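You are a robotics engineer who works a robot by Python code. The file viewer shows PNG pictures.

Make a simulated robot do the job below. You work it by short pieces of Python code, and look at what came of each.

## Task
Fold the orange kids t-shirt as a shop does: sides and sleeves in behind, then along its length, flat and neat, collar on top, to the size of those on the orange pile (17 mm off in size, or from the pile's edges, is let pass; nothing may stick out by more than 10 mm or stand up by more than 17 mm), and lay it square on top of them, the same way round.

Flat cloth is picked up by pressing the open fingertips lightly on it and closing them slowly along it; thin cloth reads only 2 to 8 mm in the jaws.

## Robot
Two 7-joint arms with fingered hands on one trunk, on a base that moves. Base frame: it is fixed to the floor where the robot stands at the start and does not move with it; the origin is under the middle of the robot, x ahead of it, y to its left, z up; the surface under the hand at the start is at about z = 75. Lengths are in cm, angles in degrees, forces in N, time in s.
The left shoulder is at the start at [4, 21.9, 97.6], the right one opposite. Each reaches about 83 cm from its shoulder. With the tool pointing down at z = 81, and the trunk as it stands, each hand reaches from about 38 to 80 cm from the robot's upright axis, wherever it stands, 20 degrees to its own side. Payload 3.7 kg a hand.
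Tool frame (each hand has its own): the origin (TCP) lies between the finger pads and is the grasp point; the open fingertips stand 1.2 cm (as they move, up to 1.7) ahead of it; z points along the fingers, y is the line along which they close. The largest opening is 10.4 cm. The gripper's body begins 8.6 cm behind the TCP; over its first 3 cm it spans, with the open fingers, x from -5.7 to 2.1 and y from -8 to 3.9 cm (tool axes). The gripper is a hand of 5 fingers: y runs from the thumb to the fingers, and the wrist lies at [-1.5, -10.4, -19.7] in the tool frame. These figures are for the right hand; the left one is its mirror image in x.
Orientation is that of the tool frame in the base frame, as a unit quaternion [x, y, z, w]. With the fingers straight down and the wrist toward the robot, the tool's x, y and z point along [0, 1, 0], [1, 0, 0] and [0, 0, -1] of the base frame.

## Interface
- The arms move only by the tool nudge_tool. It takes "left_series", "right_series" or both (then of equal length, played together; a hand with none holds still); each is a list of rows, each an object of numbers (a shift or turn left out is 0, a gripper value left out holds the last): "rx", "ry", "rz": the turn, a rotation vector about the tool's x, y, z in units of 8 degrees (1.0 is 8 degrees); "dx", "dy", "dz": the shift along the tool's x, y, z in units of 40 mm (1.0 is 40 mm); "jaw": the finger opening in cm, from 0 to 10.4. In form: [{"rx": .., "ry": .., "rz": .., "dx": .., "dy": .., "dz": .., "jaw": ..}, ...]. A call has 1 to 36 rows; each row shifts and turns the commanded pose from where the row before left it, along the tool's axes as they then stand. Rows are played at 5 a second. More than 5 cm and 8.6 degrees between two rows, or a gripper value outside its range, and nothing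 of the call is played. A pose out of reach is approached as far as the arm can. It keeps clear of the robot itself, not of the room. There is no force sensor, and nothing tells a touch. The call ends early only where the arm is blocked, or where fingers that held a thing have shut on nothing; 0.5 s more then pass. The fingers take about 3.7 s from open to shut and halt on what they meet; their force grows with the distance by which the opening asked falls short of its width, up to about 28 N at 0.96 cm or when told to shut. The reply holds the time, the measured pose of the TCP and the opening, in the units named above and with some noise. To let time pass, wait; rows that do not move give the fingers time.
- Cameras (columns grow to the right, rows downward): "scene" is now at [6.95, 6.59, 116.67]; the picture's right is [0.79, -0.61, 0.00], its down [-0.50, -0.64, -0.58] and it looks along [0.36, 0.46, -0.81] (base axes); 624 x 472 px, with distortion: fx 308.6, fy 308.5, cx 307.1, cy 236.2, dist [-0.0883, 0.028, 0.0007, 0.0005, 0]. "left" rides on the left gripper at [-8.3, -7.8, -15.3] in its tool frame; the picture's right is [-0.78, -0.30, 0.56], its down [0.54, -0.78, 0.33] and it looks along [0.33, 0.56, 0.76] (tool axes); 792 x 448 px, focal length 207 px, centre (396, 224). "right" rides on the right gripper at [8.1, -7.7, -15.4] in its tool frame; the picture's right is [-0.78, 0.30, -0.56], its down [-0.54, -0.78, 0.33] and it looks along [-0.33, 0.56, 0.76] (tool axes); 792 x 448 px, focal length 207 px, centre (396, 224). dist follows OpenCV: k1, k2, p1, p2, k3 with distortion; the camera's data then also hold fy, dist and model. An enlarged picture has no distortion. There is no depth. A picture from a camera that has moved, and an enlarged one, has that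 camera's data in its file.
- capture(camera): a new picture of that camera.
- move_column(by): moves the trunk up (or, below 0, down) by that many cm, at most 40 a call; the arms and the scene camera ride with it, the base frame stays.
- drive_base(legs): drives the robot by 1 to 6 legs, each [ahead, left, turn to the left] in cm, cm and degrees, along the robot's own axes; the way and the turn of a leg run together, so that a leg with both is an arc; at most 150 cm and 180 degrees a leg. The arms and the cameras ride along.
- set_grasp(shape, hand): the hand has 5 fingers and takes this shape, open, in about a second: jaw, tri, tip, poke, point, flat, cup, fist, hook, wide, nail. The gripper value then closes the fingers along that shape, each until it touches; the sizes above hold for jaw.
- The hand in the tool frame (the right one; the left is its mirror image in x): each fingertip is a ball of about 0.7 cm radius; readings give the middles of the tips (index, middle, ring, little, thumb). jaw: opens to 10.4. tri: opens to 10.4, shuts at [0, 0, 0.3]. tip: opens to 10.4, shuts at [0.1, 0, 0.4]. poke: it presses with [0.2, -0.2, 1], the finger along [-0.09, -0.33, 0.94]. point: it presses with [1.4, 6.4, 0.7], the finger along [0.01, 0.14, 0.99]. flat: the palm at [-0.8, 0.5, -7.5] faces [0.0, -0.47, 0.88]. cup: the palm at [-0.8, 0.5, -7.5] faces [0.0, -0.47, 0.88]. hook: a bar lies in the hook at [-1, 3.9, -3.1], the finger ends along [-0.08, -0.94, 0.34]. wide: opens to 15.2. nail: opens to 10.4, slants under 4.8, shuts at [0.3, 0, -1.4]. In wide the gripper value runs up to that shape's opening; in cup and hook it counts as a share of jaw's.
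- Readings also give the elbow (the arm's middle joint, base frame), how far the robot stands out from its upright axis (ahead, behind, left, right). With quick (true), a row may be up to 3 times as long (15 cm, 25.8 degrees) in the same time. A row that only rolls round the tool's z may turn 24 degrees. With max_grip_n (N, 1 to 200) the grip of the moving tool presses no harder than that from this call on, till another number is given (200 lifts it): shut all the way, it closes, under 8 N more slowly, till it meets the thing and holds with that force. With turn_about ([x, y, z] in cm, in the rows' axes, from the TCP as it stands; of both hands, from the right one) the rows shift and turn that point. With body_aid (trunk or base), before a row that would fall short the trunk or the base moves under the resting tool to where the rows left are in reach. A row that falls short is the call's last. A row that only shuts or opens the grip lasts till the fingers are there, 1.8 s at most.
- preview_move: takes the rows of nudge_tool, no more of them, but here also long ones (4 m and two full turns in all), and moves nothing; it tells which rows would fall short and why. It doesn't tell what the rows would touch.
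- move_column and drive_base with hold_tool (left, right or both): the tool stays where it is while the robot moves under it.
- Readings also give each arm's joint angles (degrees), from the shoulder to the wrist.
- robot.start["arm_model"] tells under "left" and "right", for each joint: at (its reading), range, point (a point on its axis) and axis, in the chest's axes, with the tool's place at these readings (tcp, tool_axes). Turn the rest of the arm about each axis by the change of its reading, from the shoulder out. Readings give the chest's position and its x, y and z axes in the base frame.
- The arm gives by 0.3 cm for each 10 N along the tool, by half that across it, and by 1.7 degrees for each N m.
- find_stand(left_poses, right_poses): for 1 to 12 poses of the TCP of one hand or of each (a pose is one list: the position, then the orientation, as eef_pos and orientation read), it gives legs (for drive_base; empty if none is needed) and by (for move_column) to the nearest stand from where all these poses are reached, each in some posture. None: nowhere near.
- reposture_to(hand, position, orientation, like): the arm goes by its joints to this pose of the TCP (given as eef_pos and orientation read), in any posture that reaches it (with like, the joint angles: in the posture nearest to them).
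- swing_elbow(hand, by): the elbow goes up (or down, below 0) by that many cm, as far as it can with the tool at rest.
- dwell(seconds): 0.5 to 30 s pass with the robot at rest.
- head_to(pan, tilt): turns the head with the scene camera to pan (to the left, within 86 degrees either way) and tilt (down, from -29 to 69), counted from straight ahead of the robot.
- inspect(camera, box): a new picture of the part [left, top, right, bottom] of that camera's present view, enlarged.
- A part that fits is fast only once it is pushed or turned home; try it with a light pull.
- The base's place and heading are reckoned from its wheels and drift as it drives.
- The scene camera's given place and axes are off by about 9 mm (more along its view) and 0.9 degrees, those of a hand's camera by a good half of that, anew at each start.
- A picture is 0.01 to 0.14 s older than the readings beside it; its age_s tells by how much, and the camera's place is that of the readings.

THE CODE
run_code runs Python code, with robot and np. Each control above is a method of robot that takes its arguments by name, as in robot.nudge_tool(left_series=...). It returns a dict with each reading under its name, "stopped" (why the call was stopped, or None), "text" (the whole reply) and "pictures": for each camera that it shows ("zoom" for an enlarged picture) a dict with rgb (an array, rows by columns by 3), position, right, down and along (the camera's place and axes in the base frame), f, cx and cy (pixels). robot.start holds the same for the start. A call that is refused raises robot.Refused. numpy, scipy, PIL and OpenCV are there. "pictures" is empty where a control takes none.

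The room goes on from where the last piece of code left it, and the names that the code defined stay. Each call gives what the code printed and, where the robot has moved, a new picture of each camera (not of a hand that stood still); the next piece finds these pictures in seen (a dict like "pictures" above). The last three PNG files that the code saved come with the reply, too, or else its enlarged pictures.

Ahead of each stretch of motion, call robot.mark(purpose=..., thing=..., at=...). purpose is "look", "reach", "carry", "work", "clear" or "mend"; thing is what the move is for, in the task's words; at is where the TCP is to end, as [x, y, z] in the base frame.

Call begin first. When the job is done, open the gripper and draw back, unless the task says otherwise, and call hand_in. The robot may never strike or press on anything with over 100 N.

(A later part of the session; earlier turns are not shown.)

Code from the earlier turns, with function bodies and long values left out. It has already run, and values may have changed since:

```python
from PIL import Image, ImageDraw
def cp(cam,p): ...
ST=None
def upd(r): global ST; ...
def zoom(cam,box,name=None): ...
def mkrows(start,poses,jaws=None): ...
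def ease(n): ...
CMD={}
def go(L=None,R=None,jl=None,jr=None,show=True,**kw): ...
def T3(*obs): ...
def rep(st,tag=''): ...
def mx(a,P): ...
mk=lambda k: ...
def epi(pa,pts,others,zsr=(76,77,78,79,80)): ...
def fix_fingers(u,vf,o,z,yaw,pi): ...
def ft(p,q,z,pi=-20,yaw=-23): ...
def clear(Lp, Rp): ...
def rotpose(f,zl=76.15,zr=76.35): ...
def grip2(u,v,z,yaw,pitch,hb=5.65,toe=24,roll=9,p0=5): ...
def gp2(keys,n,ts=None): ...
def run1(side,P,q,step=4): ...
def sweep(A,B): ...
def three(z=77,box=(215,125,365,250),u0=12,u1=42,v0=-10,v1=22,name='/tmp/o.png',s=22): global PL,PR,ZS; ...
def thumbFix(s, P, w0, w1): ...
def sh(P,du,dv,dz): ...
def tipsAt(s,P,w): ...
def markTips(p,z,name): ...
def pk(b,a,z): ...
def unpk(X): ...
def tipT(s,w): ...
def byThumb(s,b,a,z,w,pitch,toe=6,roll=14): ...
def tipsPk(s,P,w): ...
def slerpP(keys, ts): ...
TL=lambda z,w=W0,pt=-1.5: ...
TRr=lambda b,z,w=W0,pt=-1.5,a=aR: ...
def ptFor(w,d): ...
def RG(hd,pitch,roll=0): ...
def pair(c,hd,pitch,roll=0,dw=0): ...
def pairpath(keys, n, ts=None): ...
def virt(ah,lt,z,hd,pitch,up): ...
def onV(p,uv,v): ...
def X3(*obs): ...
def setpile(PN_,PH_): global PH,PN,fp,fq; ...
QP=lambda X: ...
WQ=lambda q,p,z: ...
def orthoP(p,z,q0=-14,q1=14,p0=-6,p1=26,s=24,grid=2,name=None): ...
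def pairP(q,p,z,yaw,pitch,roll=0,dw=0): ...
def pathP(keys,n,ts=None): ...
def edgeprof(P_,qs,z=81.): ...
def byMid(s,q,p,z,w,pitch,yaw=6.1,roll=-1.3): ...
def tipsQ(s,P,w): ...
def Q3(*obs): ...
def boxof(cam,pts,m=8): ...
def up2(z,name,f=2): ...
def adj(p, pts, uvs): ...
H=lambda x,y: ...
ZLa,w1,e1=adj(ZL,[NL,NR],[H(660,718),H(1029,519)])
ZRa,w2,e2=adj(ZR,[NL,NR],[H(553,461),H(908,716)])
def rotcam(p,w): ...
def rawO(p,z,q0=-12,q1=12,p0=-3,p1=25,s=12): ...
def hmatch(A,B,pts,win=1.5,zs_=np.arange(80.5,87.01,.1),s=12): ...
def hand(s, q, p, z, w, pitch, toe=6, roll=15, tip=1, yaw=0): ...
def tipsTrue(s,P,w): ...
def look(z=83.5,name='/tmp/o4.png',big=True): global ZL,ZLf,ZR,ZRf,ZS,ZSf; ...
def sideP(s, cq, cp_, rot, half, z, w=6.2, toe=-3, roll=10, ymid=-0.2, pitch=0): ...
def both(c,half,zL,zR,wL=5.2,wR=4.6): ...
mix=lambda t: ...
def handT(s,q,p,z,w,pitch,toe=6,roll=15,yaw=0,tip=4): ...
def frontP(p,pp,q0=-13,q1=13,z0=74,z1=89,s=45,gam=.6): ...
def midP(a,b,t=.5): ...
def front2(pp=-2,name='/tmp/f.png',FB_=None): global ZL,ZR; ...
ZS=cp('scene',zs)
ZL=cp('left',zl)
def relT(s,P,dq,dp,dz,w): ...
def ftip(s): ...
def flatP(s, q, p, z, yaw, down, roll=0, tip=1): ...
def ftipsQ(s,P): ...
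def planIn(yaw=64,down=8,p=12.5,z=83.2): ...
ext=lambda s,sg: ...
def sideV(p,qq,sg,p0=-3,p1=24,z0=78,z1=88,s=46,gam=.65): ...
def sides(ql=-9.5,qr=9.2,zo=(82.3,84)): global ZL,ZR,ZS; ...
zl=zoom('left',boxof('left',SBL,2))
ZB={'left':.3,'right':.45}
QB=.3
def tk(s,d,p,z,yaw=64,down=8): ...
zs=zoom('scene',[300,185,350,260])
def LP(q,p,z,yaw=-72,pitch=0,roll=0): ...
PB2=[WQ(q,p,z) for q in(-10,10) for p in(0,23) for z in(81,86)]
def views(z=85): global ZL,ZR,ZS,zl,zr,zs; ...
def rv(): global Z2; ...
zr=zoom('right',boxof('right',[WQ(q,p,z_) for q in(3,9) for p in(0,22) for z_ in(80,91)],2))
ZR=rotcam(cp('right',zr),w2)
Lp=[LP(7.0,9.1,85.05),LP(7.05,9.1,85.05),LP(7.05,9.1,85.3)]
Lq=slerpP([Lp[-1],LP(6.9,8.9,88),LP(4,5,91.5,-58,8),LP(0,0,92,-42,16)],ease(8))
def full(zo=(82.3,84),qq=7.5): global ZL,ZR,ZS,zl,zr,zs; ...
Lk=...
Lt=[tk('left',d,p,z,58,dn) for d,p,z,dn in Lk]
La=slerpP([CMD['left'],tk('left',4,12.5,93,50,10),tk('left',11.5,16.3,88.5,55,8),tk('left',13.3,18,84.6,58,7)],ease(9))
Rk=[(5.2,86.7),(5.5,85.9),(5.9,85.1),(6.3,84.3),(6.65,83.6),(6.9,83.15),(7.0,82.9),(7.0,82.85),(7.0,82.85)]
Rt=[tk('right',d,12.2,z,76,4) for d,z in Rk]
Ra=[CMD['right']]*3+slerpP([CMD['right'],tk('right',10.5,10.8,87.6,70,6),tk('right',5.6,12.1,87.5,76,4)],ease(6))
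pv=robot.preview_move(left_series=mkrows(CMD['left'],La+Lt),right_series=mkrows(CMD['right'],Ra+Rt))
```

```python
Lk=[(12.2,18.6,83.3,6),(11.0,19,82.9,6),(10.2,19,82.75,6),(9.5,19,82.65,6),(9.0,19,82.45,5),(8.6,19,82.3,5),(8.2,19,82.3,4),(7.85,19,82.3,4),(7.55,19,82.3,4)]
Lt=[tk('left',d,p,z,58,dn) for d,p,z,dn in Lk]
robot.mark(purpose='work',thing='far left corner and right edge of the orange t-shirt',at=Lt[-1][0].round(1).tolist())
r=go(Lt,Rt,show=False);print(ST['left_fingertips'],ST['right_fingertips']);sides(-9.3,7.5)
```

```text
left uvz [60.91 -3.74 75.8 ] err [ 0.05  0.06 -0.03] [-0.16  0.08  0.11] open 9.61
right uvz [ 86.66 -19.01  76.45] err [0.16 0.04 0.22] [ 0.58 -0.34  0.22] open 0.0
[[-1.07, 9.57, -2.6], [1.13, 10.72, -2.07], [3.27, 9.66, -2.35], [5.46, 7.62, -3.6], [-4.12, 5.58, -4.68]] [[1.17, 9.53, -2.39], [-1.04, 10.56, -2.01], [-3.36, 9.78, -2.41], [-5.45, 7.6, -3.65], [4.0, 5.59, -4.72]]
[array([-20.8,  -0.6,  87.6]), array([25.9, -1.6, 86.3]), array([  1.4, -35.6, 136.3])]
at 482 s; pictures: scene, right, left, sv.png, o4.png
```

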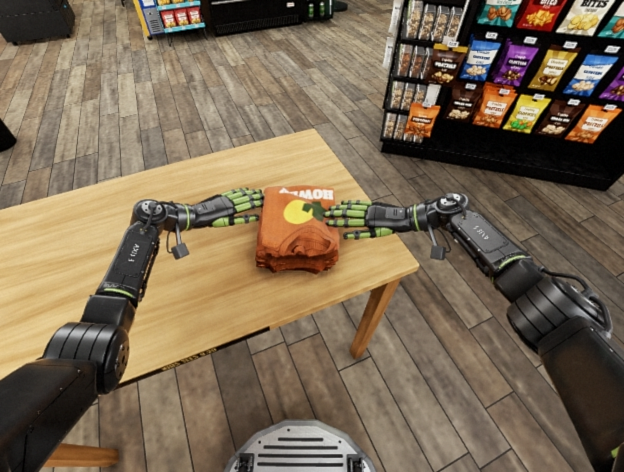

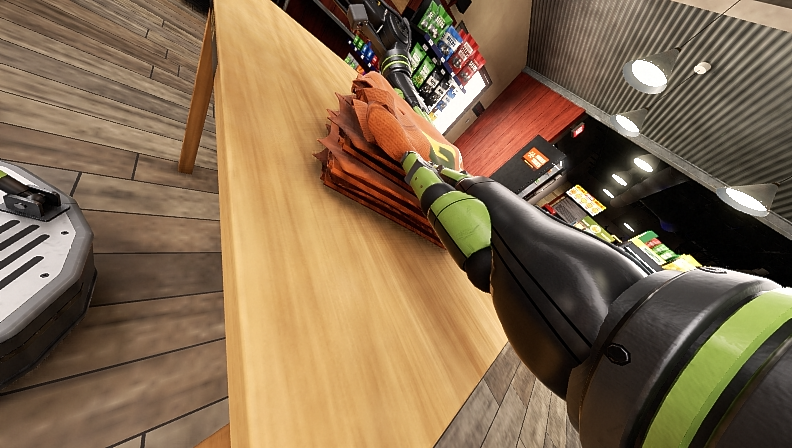

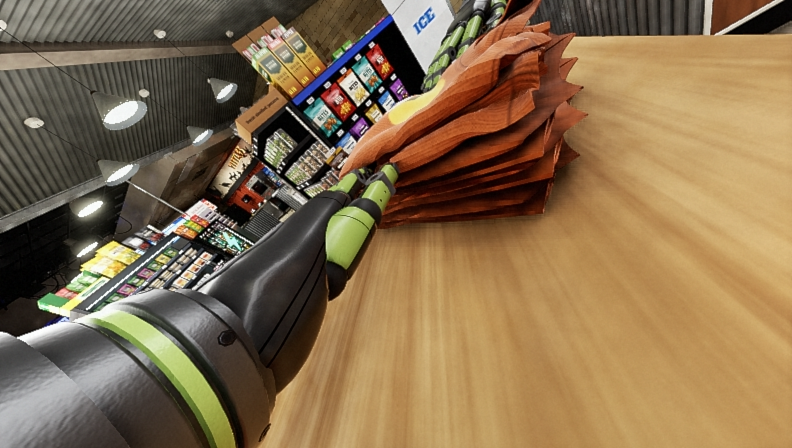

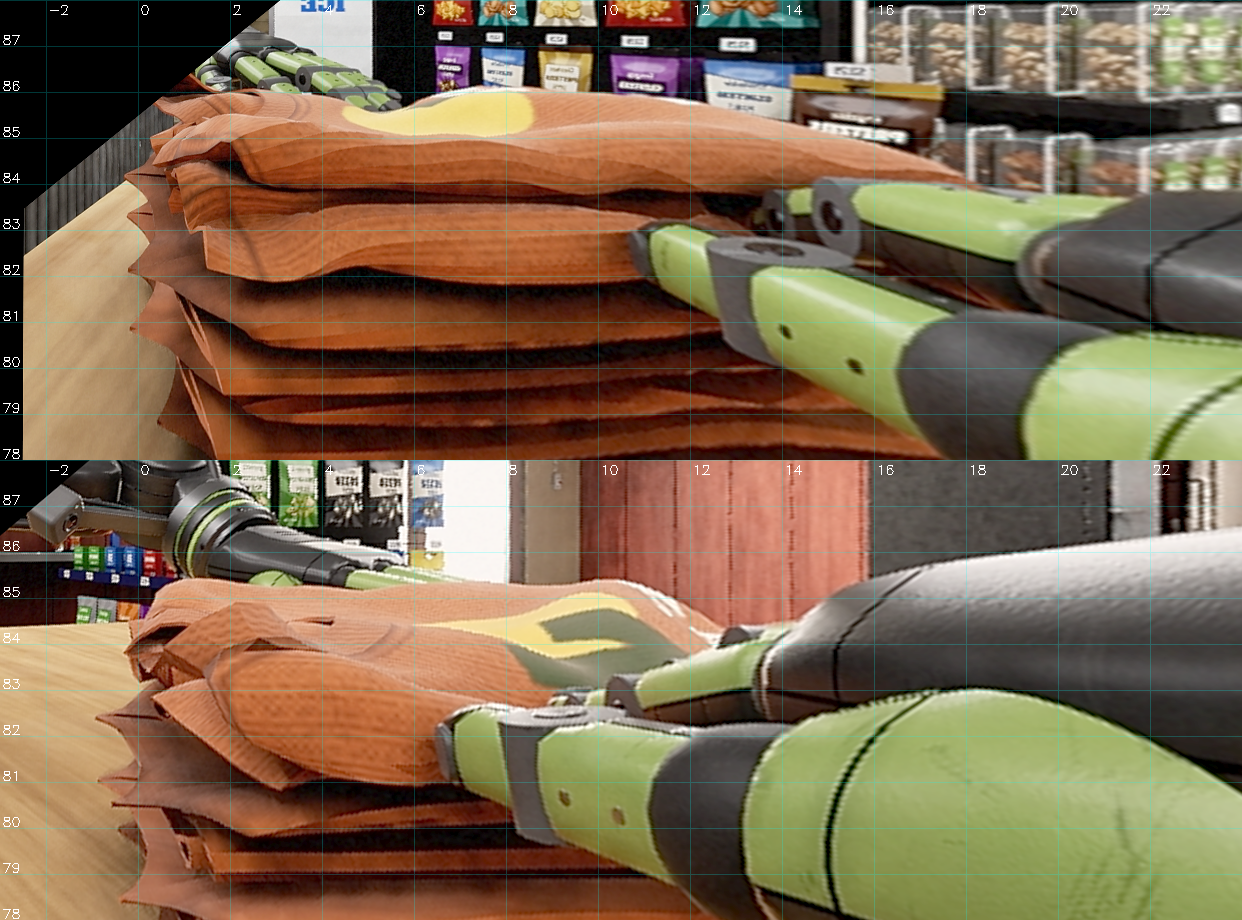

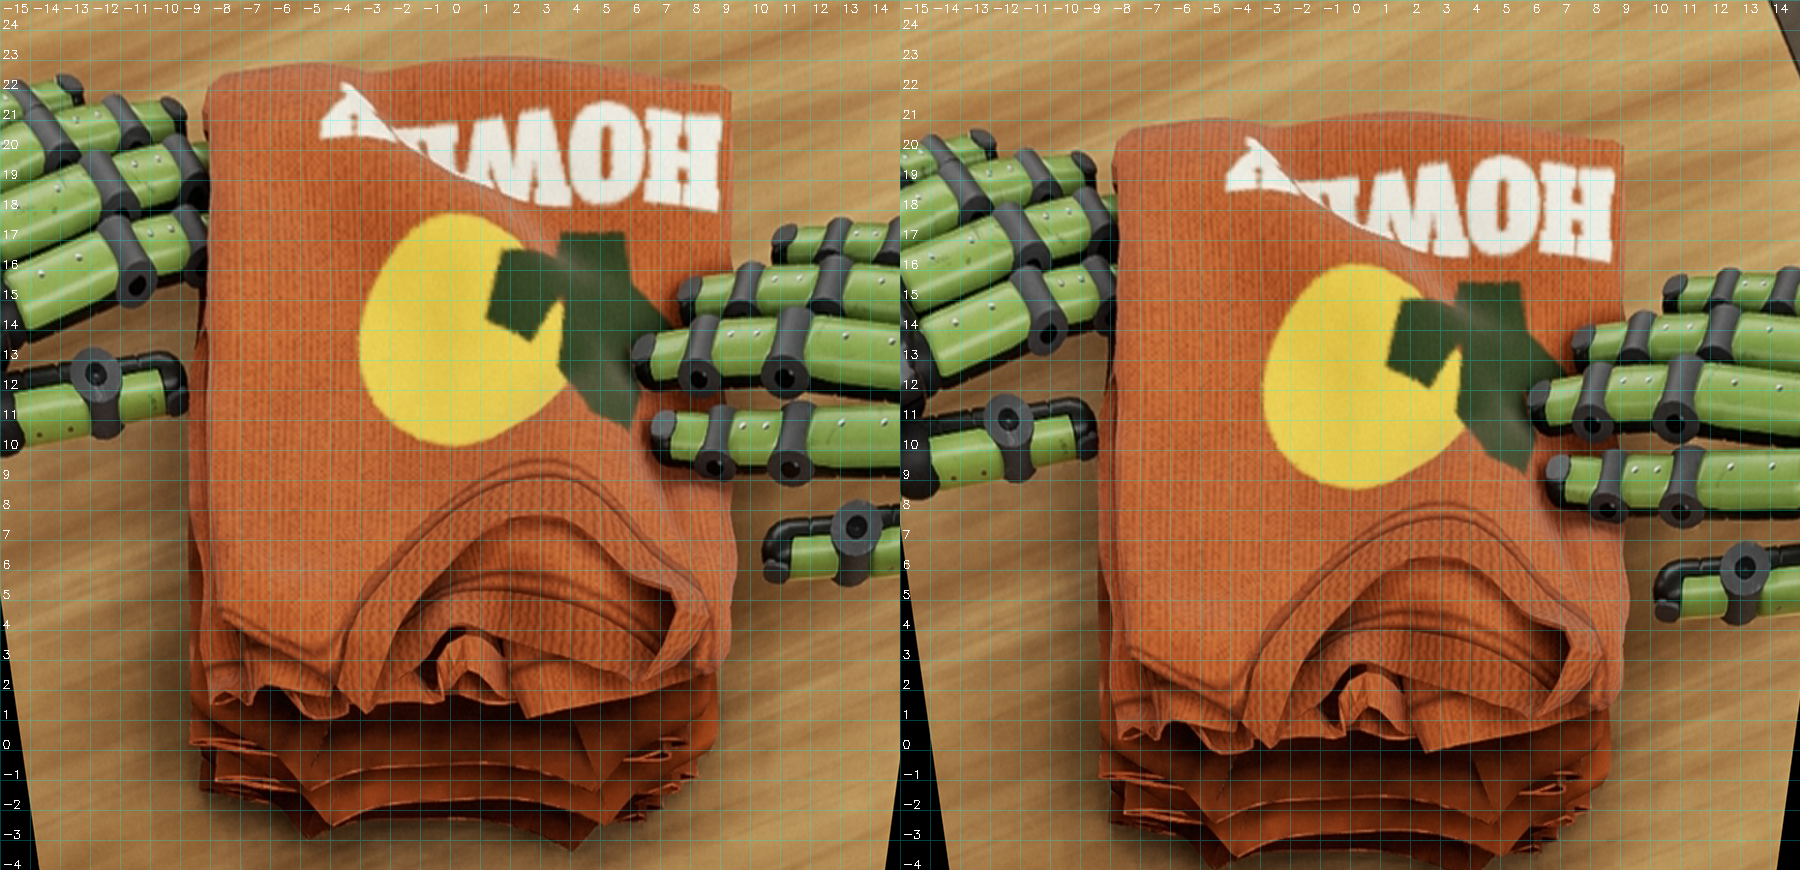

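```python
Lk=[(7.85,82.3,4),(8.15,82.3,4),(8.2,82.8,5),(8.4,83.2,6),(9.1,83.4,7),(10.2,83.5,7),(11.5,83.7,7),(12.8,84.3,7)]
Lp=[tk('left',d,19,z,58,dn) for d,z,dn in Lk]
Rk=[(6.7,82.85),(6.4,82.85),(6.4,83.4),(6.45,84.4),(6.9,85.6),(8.3,86.3),(10.6,86.2),(13,85.6)]
Rp=[tk('right',d,12.2,z,76,4) for d,z in Rk]
r=go(Lp,Rp,show=False);sides(-8.5,8.5)
```

```text
left uvz [55.83 -1.72 78.2 ] err [ 0.13  0.   -0.1 ] [-0.03 -0.13  0.16] open 9.61
right uvz [ 92.24 -21.36  78.91] err [ 0.12 -0.   -0.07] [-0.05  0.02  0.26] open 9.61
[array([-25.7,  -0.4,  90.6]), array([31.8, -1.6, 89. ]), array([  1.4, -35.5, 136.3])]
at 484 s; pictures: scene, right, left, sv.png, o4.png
```

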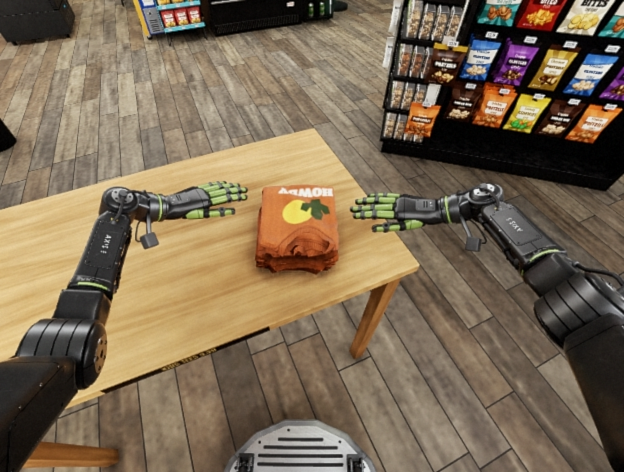

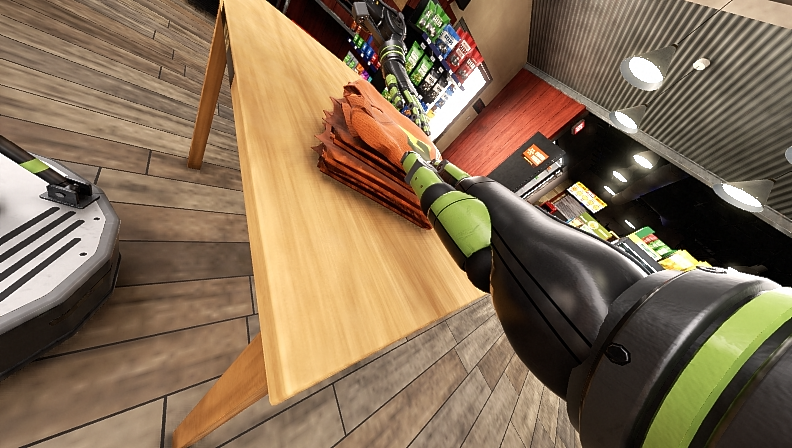

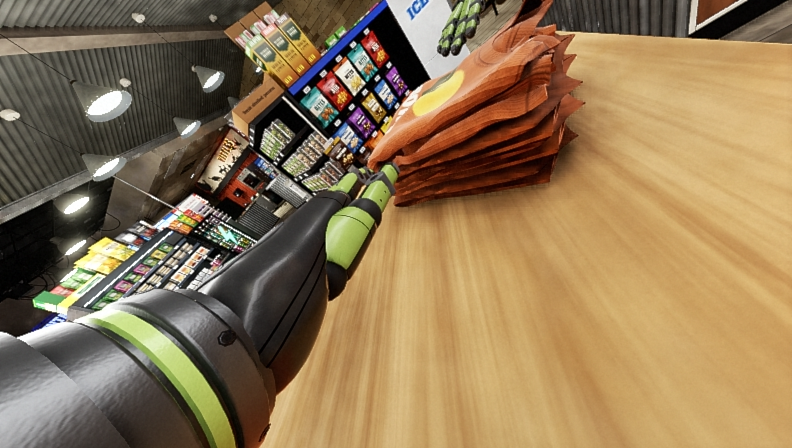

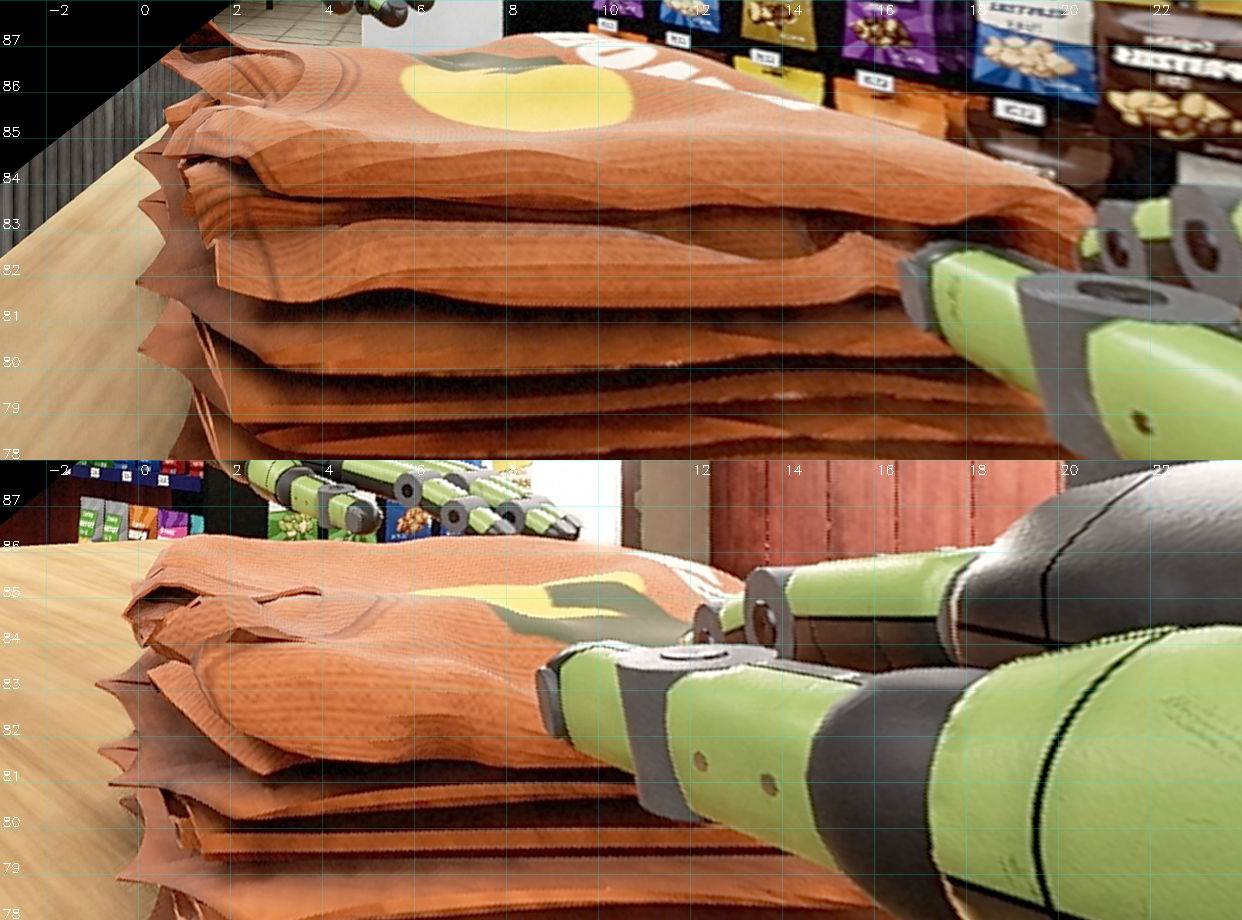

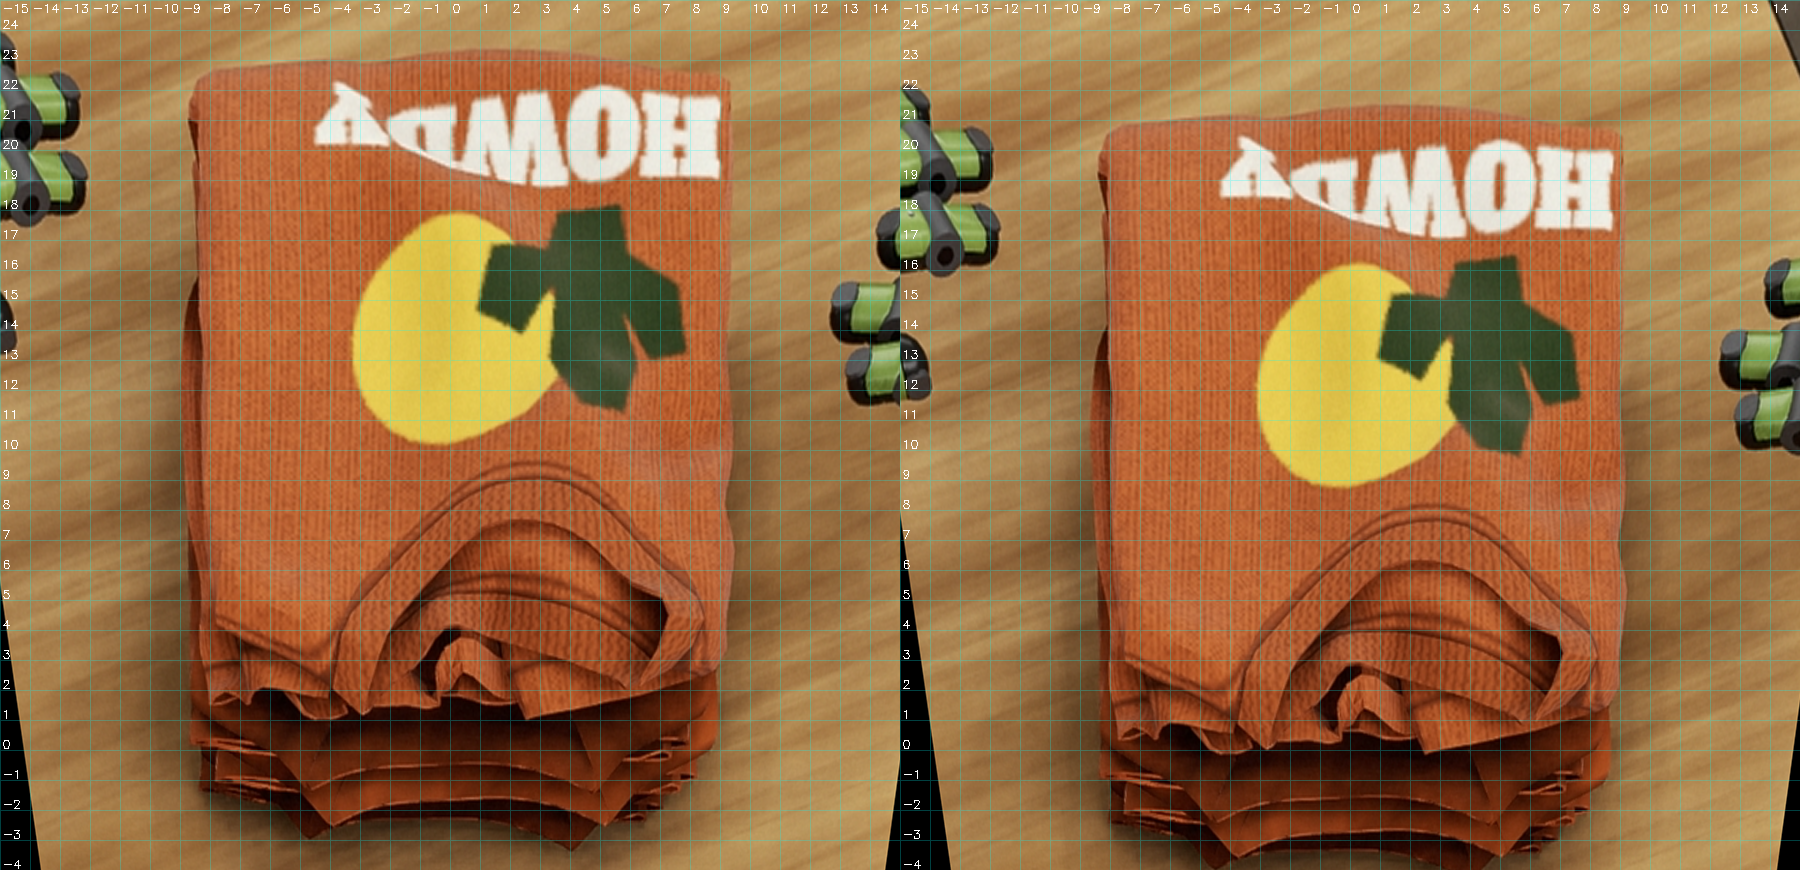

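```python
def tk2(s,d,p,z,yaw,down,roll=0,tip=1):
    sg=1 if s=='right' else -1
    return flatP(s,sg*d+QB,p,z-ZB[s],yaw,down,roll,tip)
Lk=[(12.0,18.5,85.8,57,6),(9.6,17.6,86.7,56,5),(6.8,16.8,86.7,55,4),(5.3,16.5,86.1,55,4),(5.0,16.5,85.1,55,4),(5.0,16.5,84.2,55,4),(5.0,16.5,83.5,55,4),(5.0,16.5,83.1,55,4),(5.0,16.5,83.05,55,4),(5.0,16.5,83.8,55,4),(5.0,16.4,85.2,55,4),(5.0,15.2,86.3,55,4),(5.0,12.8,86.5,55,4)]
Lp=[tk2('left',*k) for k in Lk]
Rk=[(12.6,8.4,86.0,73,7),(11,6.2,86.4,69,10),(9.0,4.4,86.5,66,13),(7.7,3.7,86.0,64,15),(7.45,3.6,85.1,64,15),(7.2,3.6,84.3,64,15),(6.95,3.6,83.6,64,15),(6.8,3.6,83.15,64,15),(6.7,3.6,83.05,64,15),(6.7,3.6,83.8,64,15),(6.9,3.6,85.2,64,14),(8.6,3.8,86.2,64,11),(11.8,4.5,86.3,64,8)]
Rp=[tk2('right',*k,roll=ro,tip=0) for k,ro in zip(Rk,[1.5,3.5,5.5]+[7]*7+[6,4,2])]
print(mx(CMD['left'],Lp),mx(CMD['right'],Rp),clear(Lp,Rp));print(ftipsQ('left',Lp[8]).round(1),ftipsQ('right',Rp[8]).round(1))
pv=robot.preview_move(left_series=mkrows(CMD['left'],Lp),right_series=mkrows(CMD['right'],Rp));print(pv['text'][:100])
```

```text
(np.float64(3.11), np.float64(1.41)) (np.float64(3.47), np.float64(5.29)) [40.3 27.3 36.4 18.2]
[[ -4.4  14.1  82.8]
 [ -4.7  16.5  82.8]
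 [ -6.8  17.9  82.8]
 [-10.1  18.2  83. ]
 [ -6.4   9.1  83.1]] [[ 6.8  3.6 82.6]
 [ 6.7  6.  82.1]
 [ 8.5  7.7 82. ]
 [11.6  8.7 82.5]
 [ 9.5 -0.7 84.2]]
every row is in reach
left fingertips at the last pose, as now bent (base frame): [[48.4, -14.1, 86.
at 484 s; pictures: scene
```

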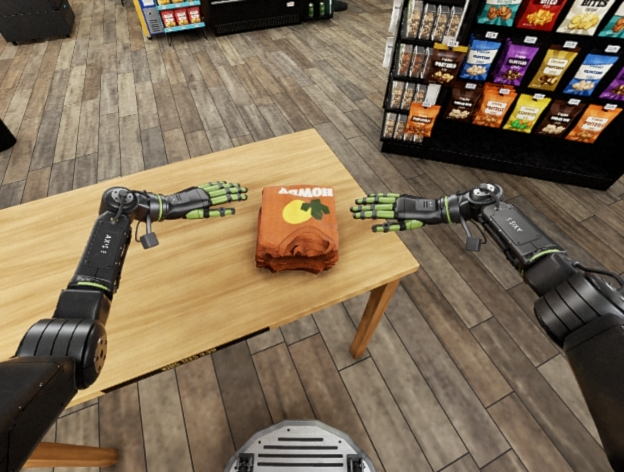

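```python
Rp=[tk2('right',*k,roll=-ro,tip=0) for k,ro in zip(Rk,[2,4.5,7]+[9]*7+[7,4.5,2])]
print(mx(CMD['right'],Rp),ftipsQ('right',Rp[8]).round(1))
pv=robot.preview_move(left_series=mkrows(CMD['left'],Lp),right_series=mkrows(CMD['right'],Rp));print(pv['text'][:22])
T=ftipsQ('right',Rp[8])
if pv['text'].startswith('every row') and T[:,2].min()>82.4:
    robot.mark(purpose='work',thing='left fold and collar of the orange t-shirt',at=Lp[8][0].round(1).tolist())
    r=go(Lp[:9],Rp[:9],show=False);print(ST['left_fingertips'],ST['right_fingertips'])
    r=go(Lp[9:],Rp[9:],show=False);sides(-8.5,8.5)
```

```text
(np.float64(3.11), np.float64(5.71)) [[ 6.8  3.6 82.6]
 [ 6.7  6.1 82.7]
 [ 8.5  7.7 83.3]
 [11.5  8.5 84.3]
 [ 9.3 -1.  83.4]]
every row is in reach

left uvz [62.62 -7.49 76.65] err [ 0.07 -0.1   0.07] [-0.5  -0.12 -0.1 ] open 9.61
right uvz [ 83.82 -26.17  78.29] err [ 0.08 -0.04  0.07] [ 0.43 -0.38 -0.06] open 9.61
[[-1.14, 9.71, -2.51], [1.04, 10.67, -1.97], [3.27, 9.76, -2.38], [5.46, 7.62, -3.6], [-4.0, 5.63, -4.71]] [[1.23, 9.58, -2.49], [-1.09, 10.58, -1.84], [-3.21, 9.64, -2.4], [-5.45, 7.6, -3.65], [4.0, 5.59, -4.72]]
left uvz [ 61.15 -10.86  79.96] err [ 0.1  -0.05 -0.07] [-0.18  0.09 -0.02] open 9.61
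right uvz [ 88.03 -27.13  80.15] err [ 0.1   0.01 -0.1 ] [0.12 0.   0.17] open 9.61
[array([-17.2,  -7.4,  91.8]), array([ 26.9, -10.5,  90.8]), array([  1.5, -35.6, 136.3])]
at 488 s; pictures: scene, right, left, sv.png, o4.png
```

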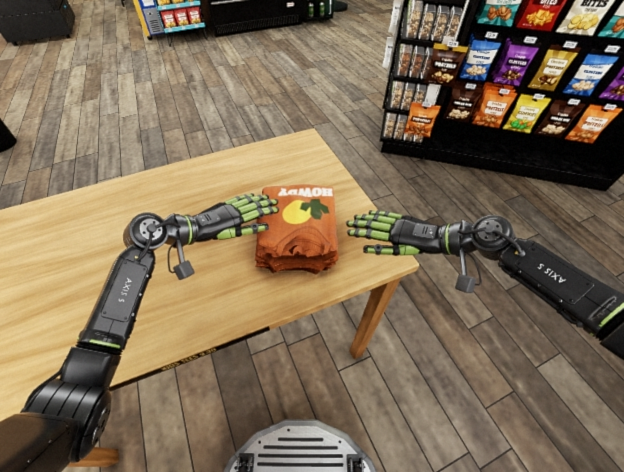

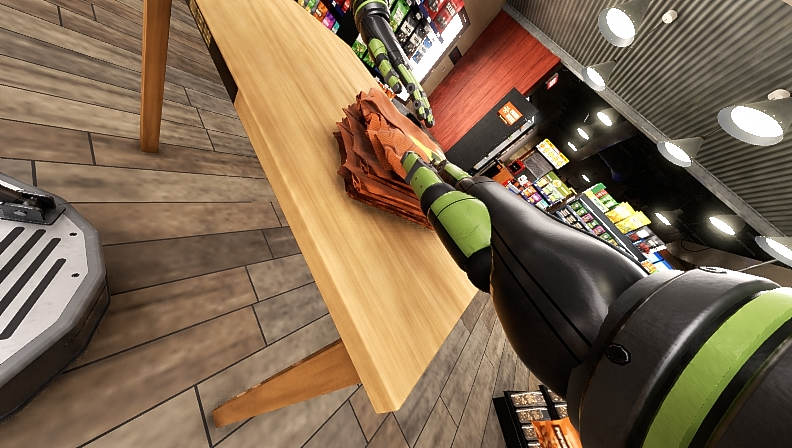

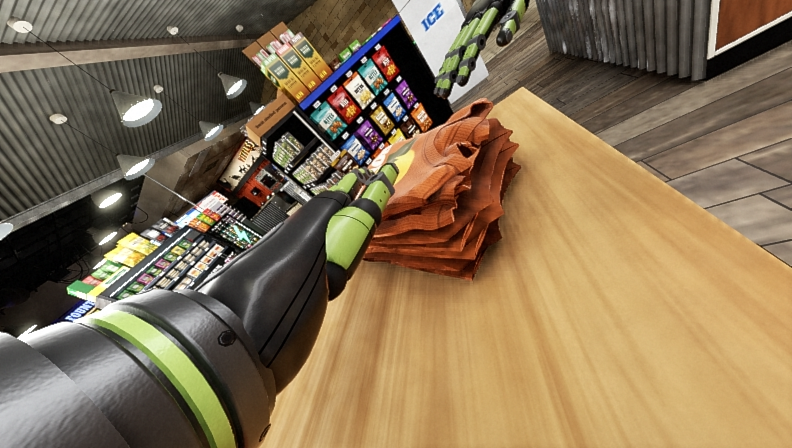

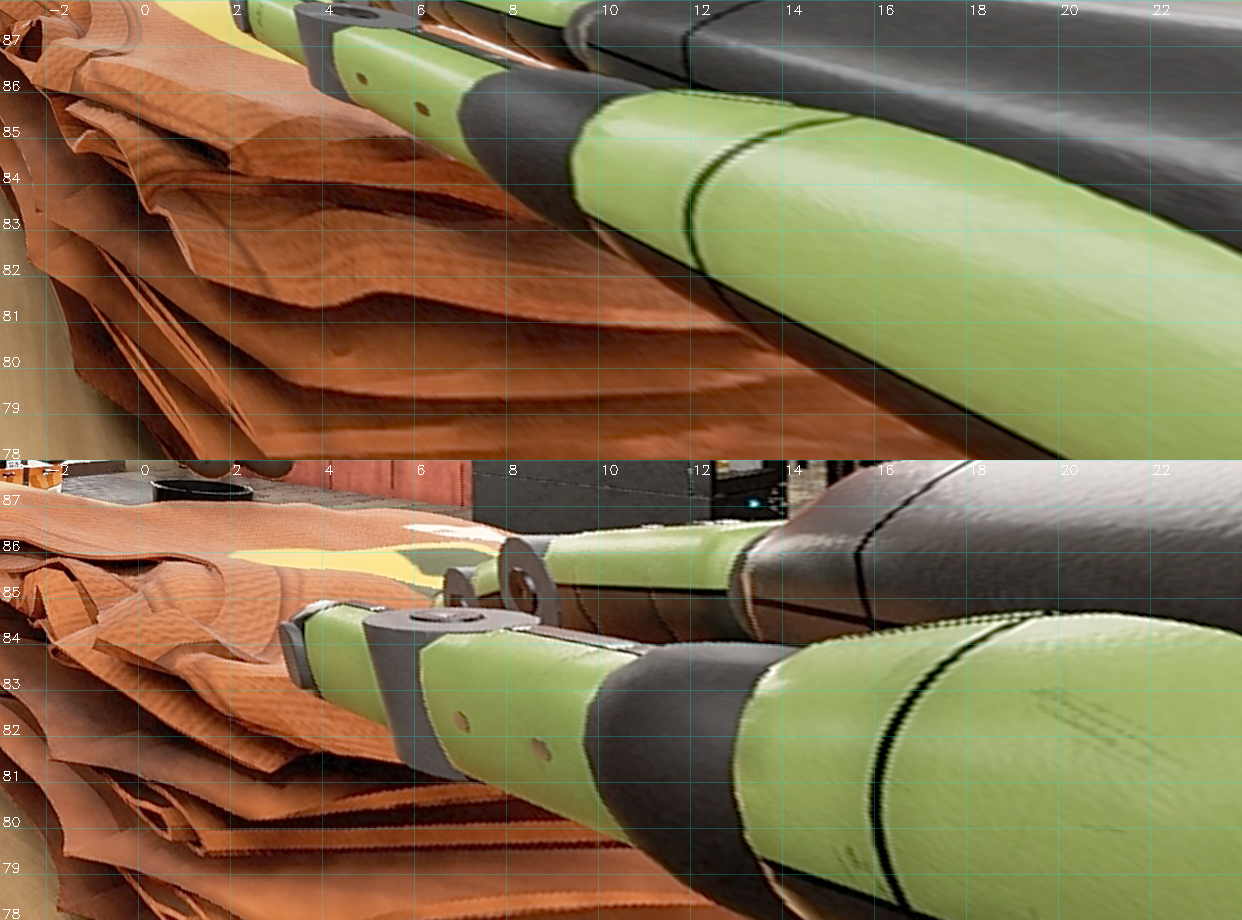

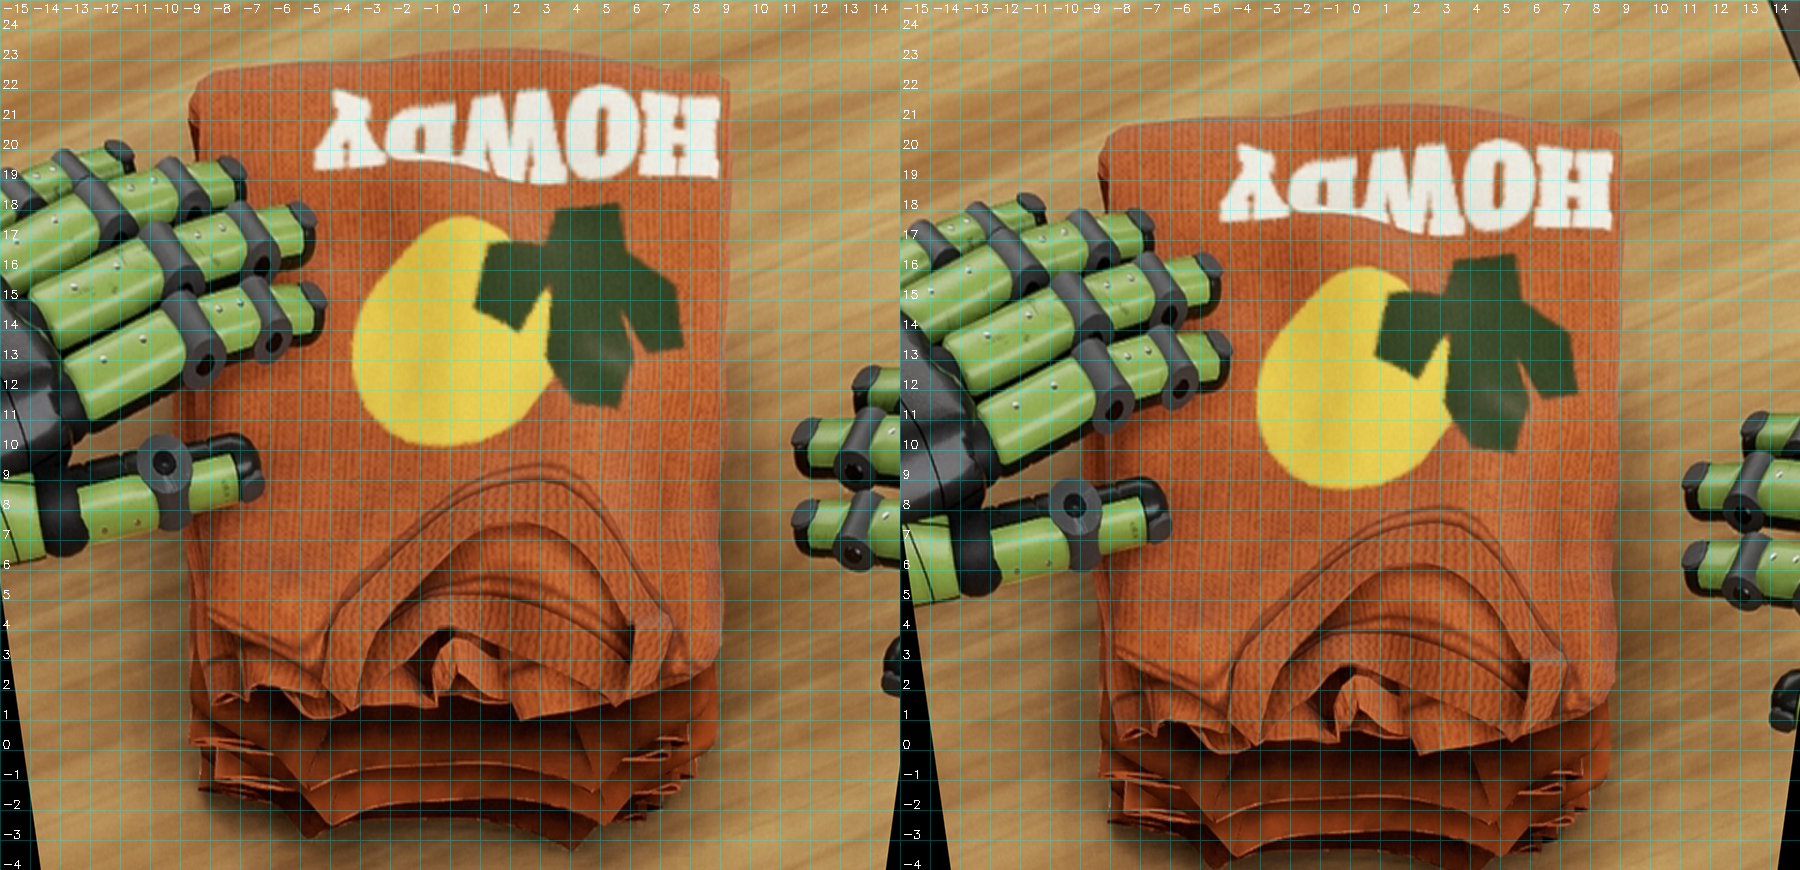

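```python
Lk=[(5.0,10.2,86.6,58,4),(5.05,7.6,86.5,61,4),(5.1,6.3,86.0,64,4),(5.1,6.1,85.1,64,4),(5.1,6.1,84.2,64,4),(5.1,6.1,83.5,64,4),(5.1,6.1,83.15,64,4),(5.1,6.1,83.1,64,4),(5.1,6.1,83.8,64,4),(5.2,6.1,85.2,64,4),(6.8,6.1,86.2,64,4),(9.8,6.1,86.4,63,4),(13,6.1,86.2,61,3),(15.5,6.1,85.6,58,2),(16.5,6.1,85.2,56,2)]
Lp=[tk2('left',*k) for k in Lk];print(mx(CMD['left'],Lp),ftipsQ('left',Lp[7]).round(1))
robot.mark(purpose='work',thing='left shoulder of the orange t-shirt',at=Lp[7][0].round(1).tolist())
r=go(Lp[:8],None,show=False);print(ST['left_fingertips'])
Rp=slerpP([CMD['right'],tk2('right',16.5,6.1,85.4,56,2)],ease(7))
robot.mark(purpose='clear',thing='orange t-shirt',at=Lp[-1][0].round(1).tolist())
r=go(Lp[8:],Rp,show=False);sides(-8.5,8.5)
```

```text
(np.float64(2.96), np.float64(3.16)) [[-4.9  3.6 82.8]
 [-4.8  6.1 82.8]
 [-6.6  7.8 82.8]
 [-9.9  8.7 83.1]
 [-7.7 -0.9 83.2]]
left uvz [ 58.17 -15.74  76.6 ] err [ 0.03 -0.08 -0.03] [-0.18  0.01  0.2 ] open 9.61
right uvz [ 88.02 -27.17  80.17] err [ 0.06  0.01 -0.08] [0.01 0.04 0.16] open 9.61
[[-1.07, 9.63, -2.5], [1.02, 10.63, -2.06], [3.18, 9.77, -2.6], [5.46, 7.62, -3.6], [-4.0, 5.63, -4.71]]
left uvz [ 48.06 -12.49  78.32] err [ 0.06  0.02 -0.1 ] [-0.27  0.03 -0.11] open 9.61
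right uvz [ 90.57 -30.06  78.42] err [ 0.07 -0.03 -0.05] [-0.    0.23 -0.06] open 9.61
[array([-29.3, -14. ,  89.6]), array([ 29.5, -13.4,  88. ]), array([  1.4, -35.7, 136.2])]
at 492 s; pictures: scene, right, left, sv.png, o4.png
```

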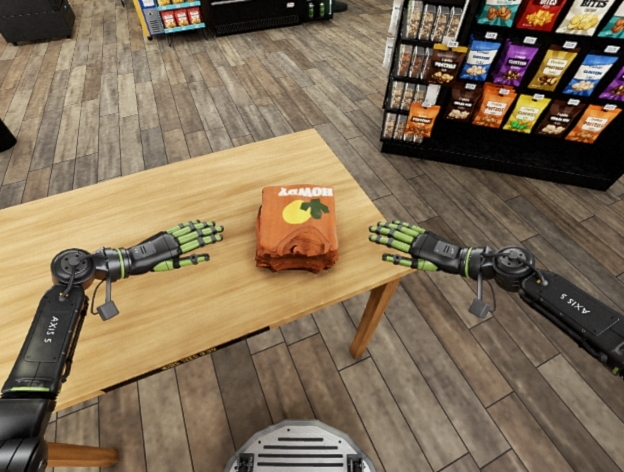

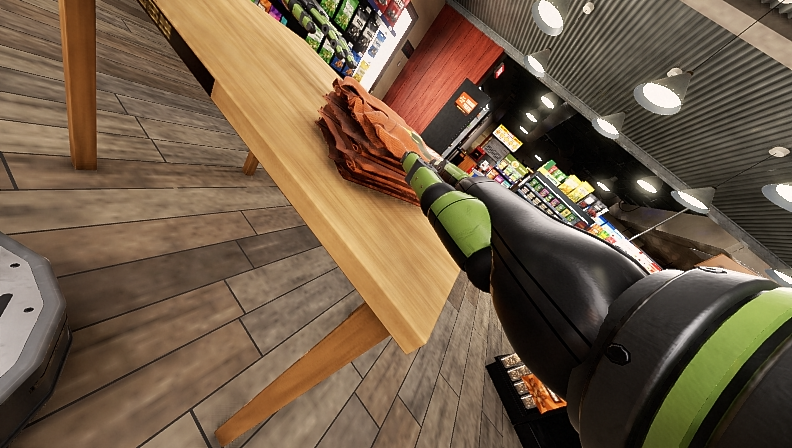

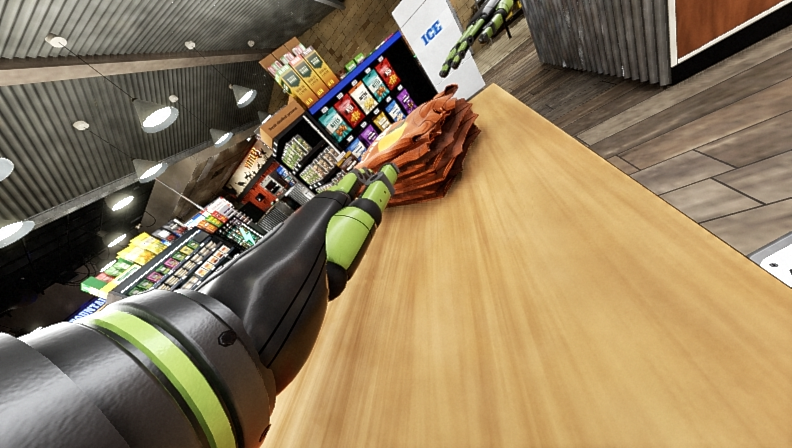

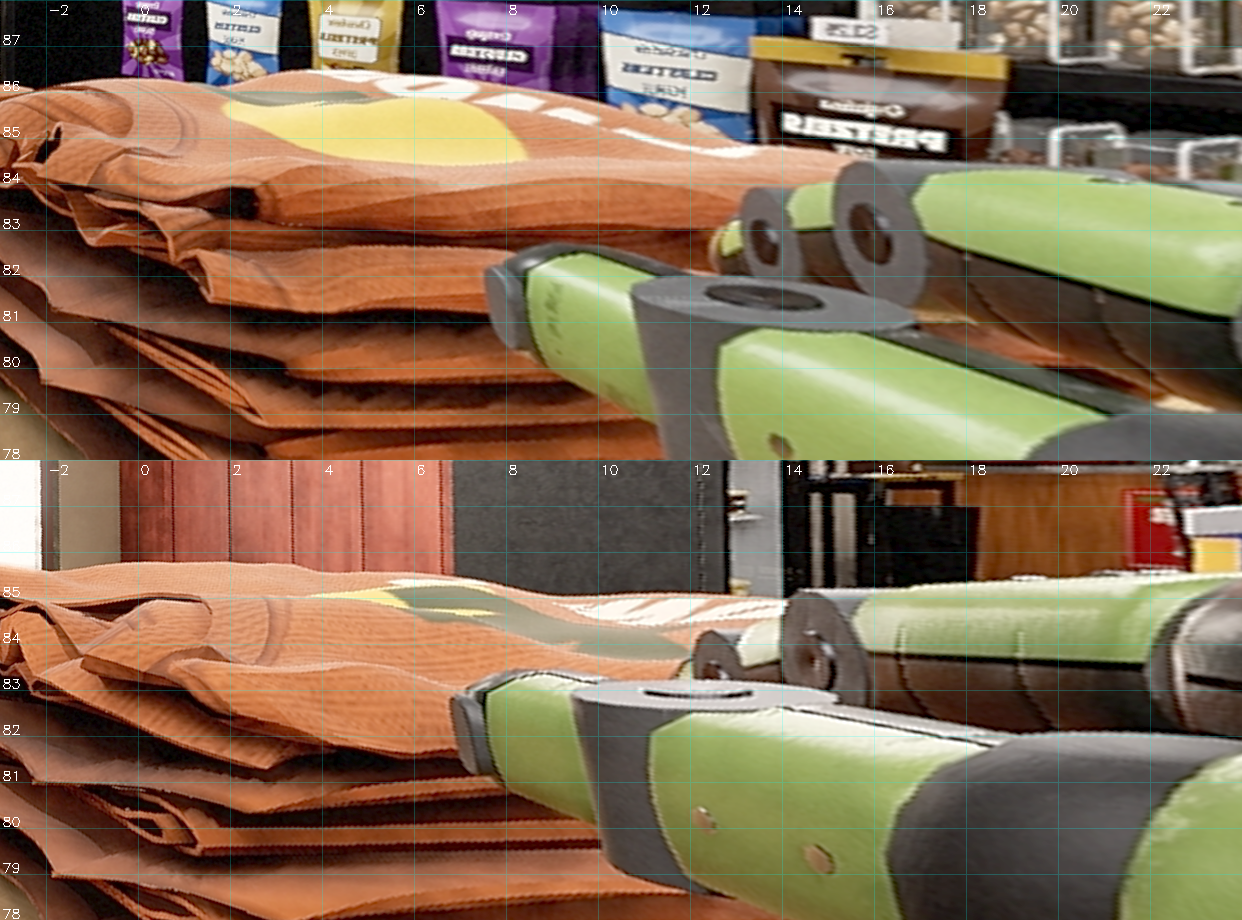

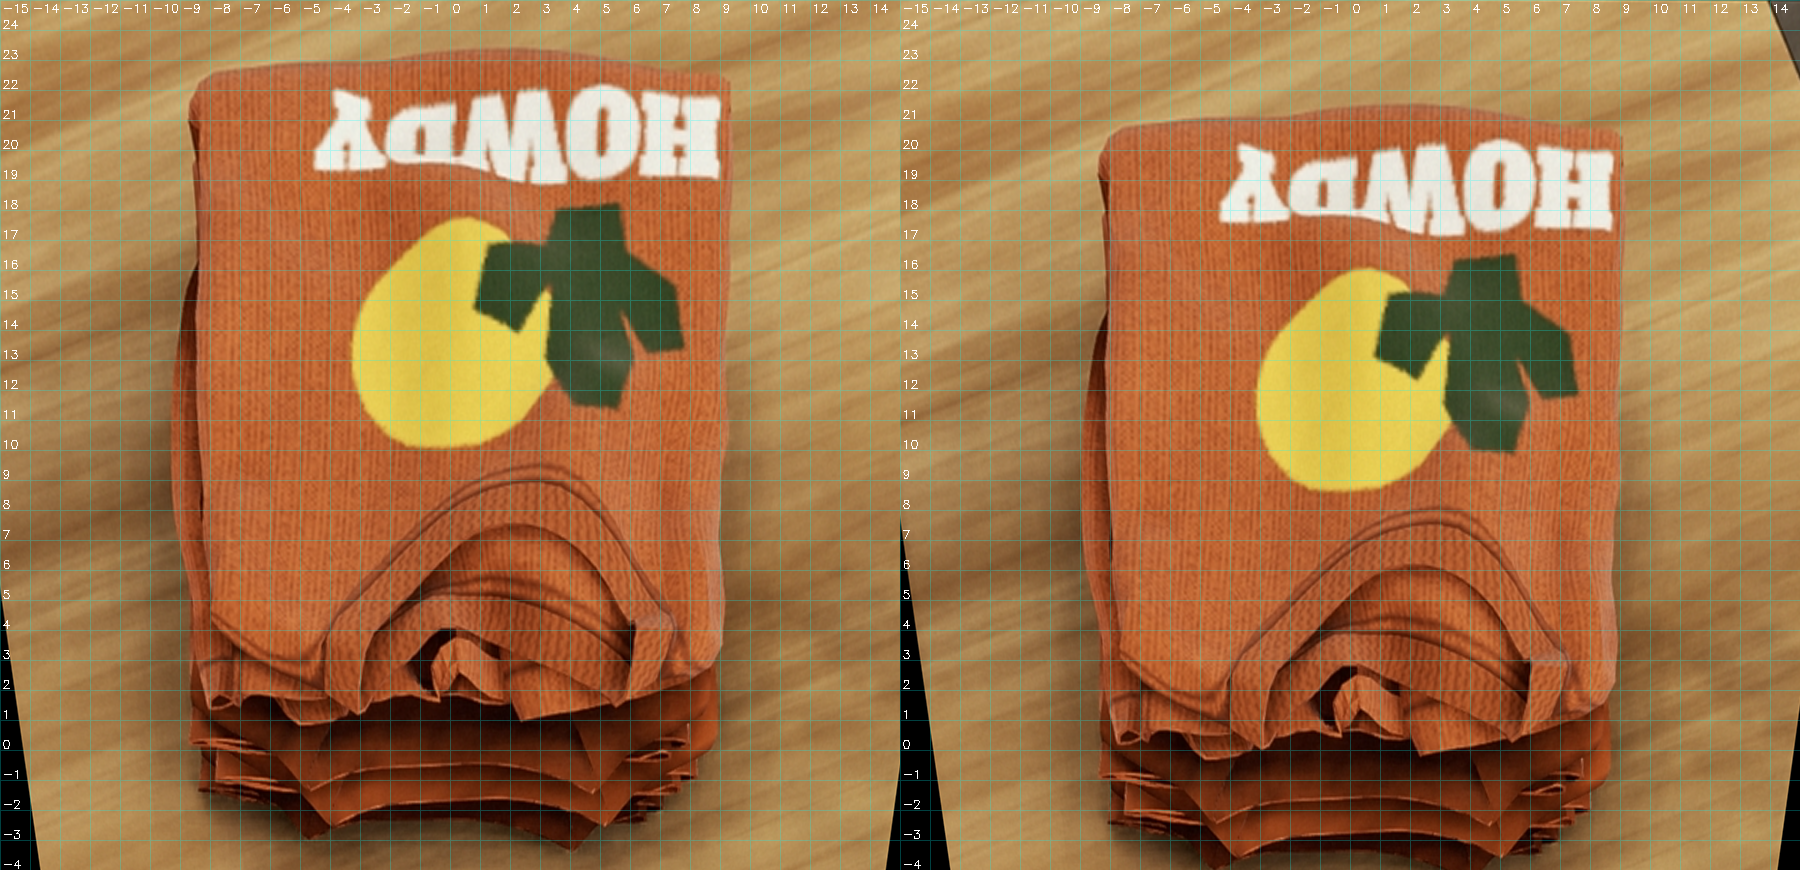

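```python
NB=[WQ(q,p,z) for q in(-10,10) for p in(-1.5,4) for z in(78.5,85.5)]
zl=zoom('left',boxof('left',NB,2));zr=zoom('right',boxof('right',NB,2));zs=zoom('scene',[250,228,345,275])
ZL=rotcam(cp('left',zl),w1);ZR=rotcam(cp('right',zr),w2);ZS=cp('scene',zs)
def gam(z,g=.62): return (255*(z['rgb']/255.)**g).astype(np.uint8)
for z,n in((zl,'zl'),(zr,'zr'),(zs,'zs')):
    im=Image.fromarray(gam(z));im.resize((im.width*2,im.height*2),Image.LANCZOS).save('/tmp/%s.png'%n);print(n,im.size)
```

```text
zl (792, 448)
zr (792, 448)
zs (624, 471)
at 492 s; pictures: zl.png, zr.png, zs.png
```

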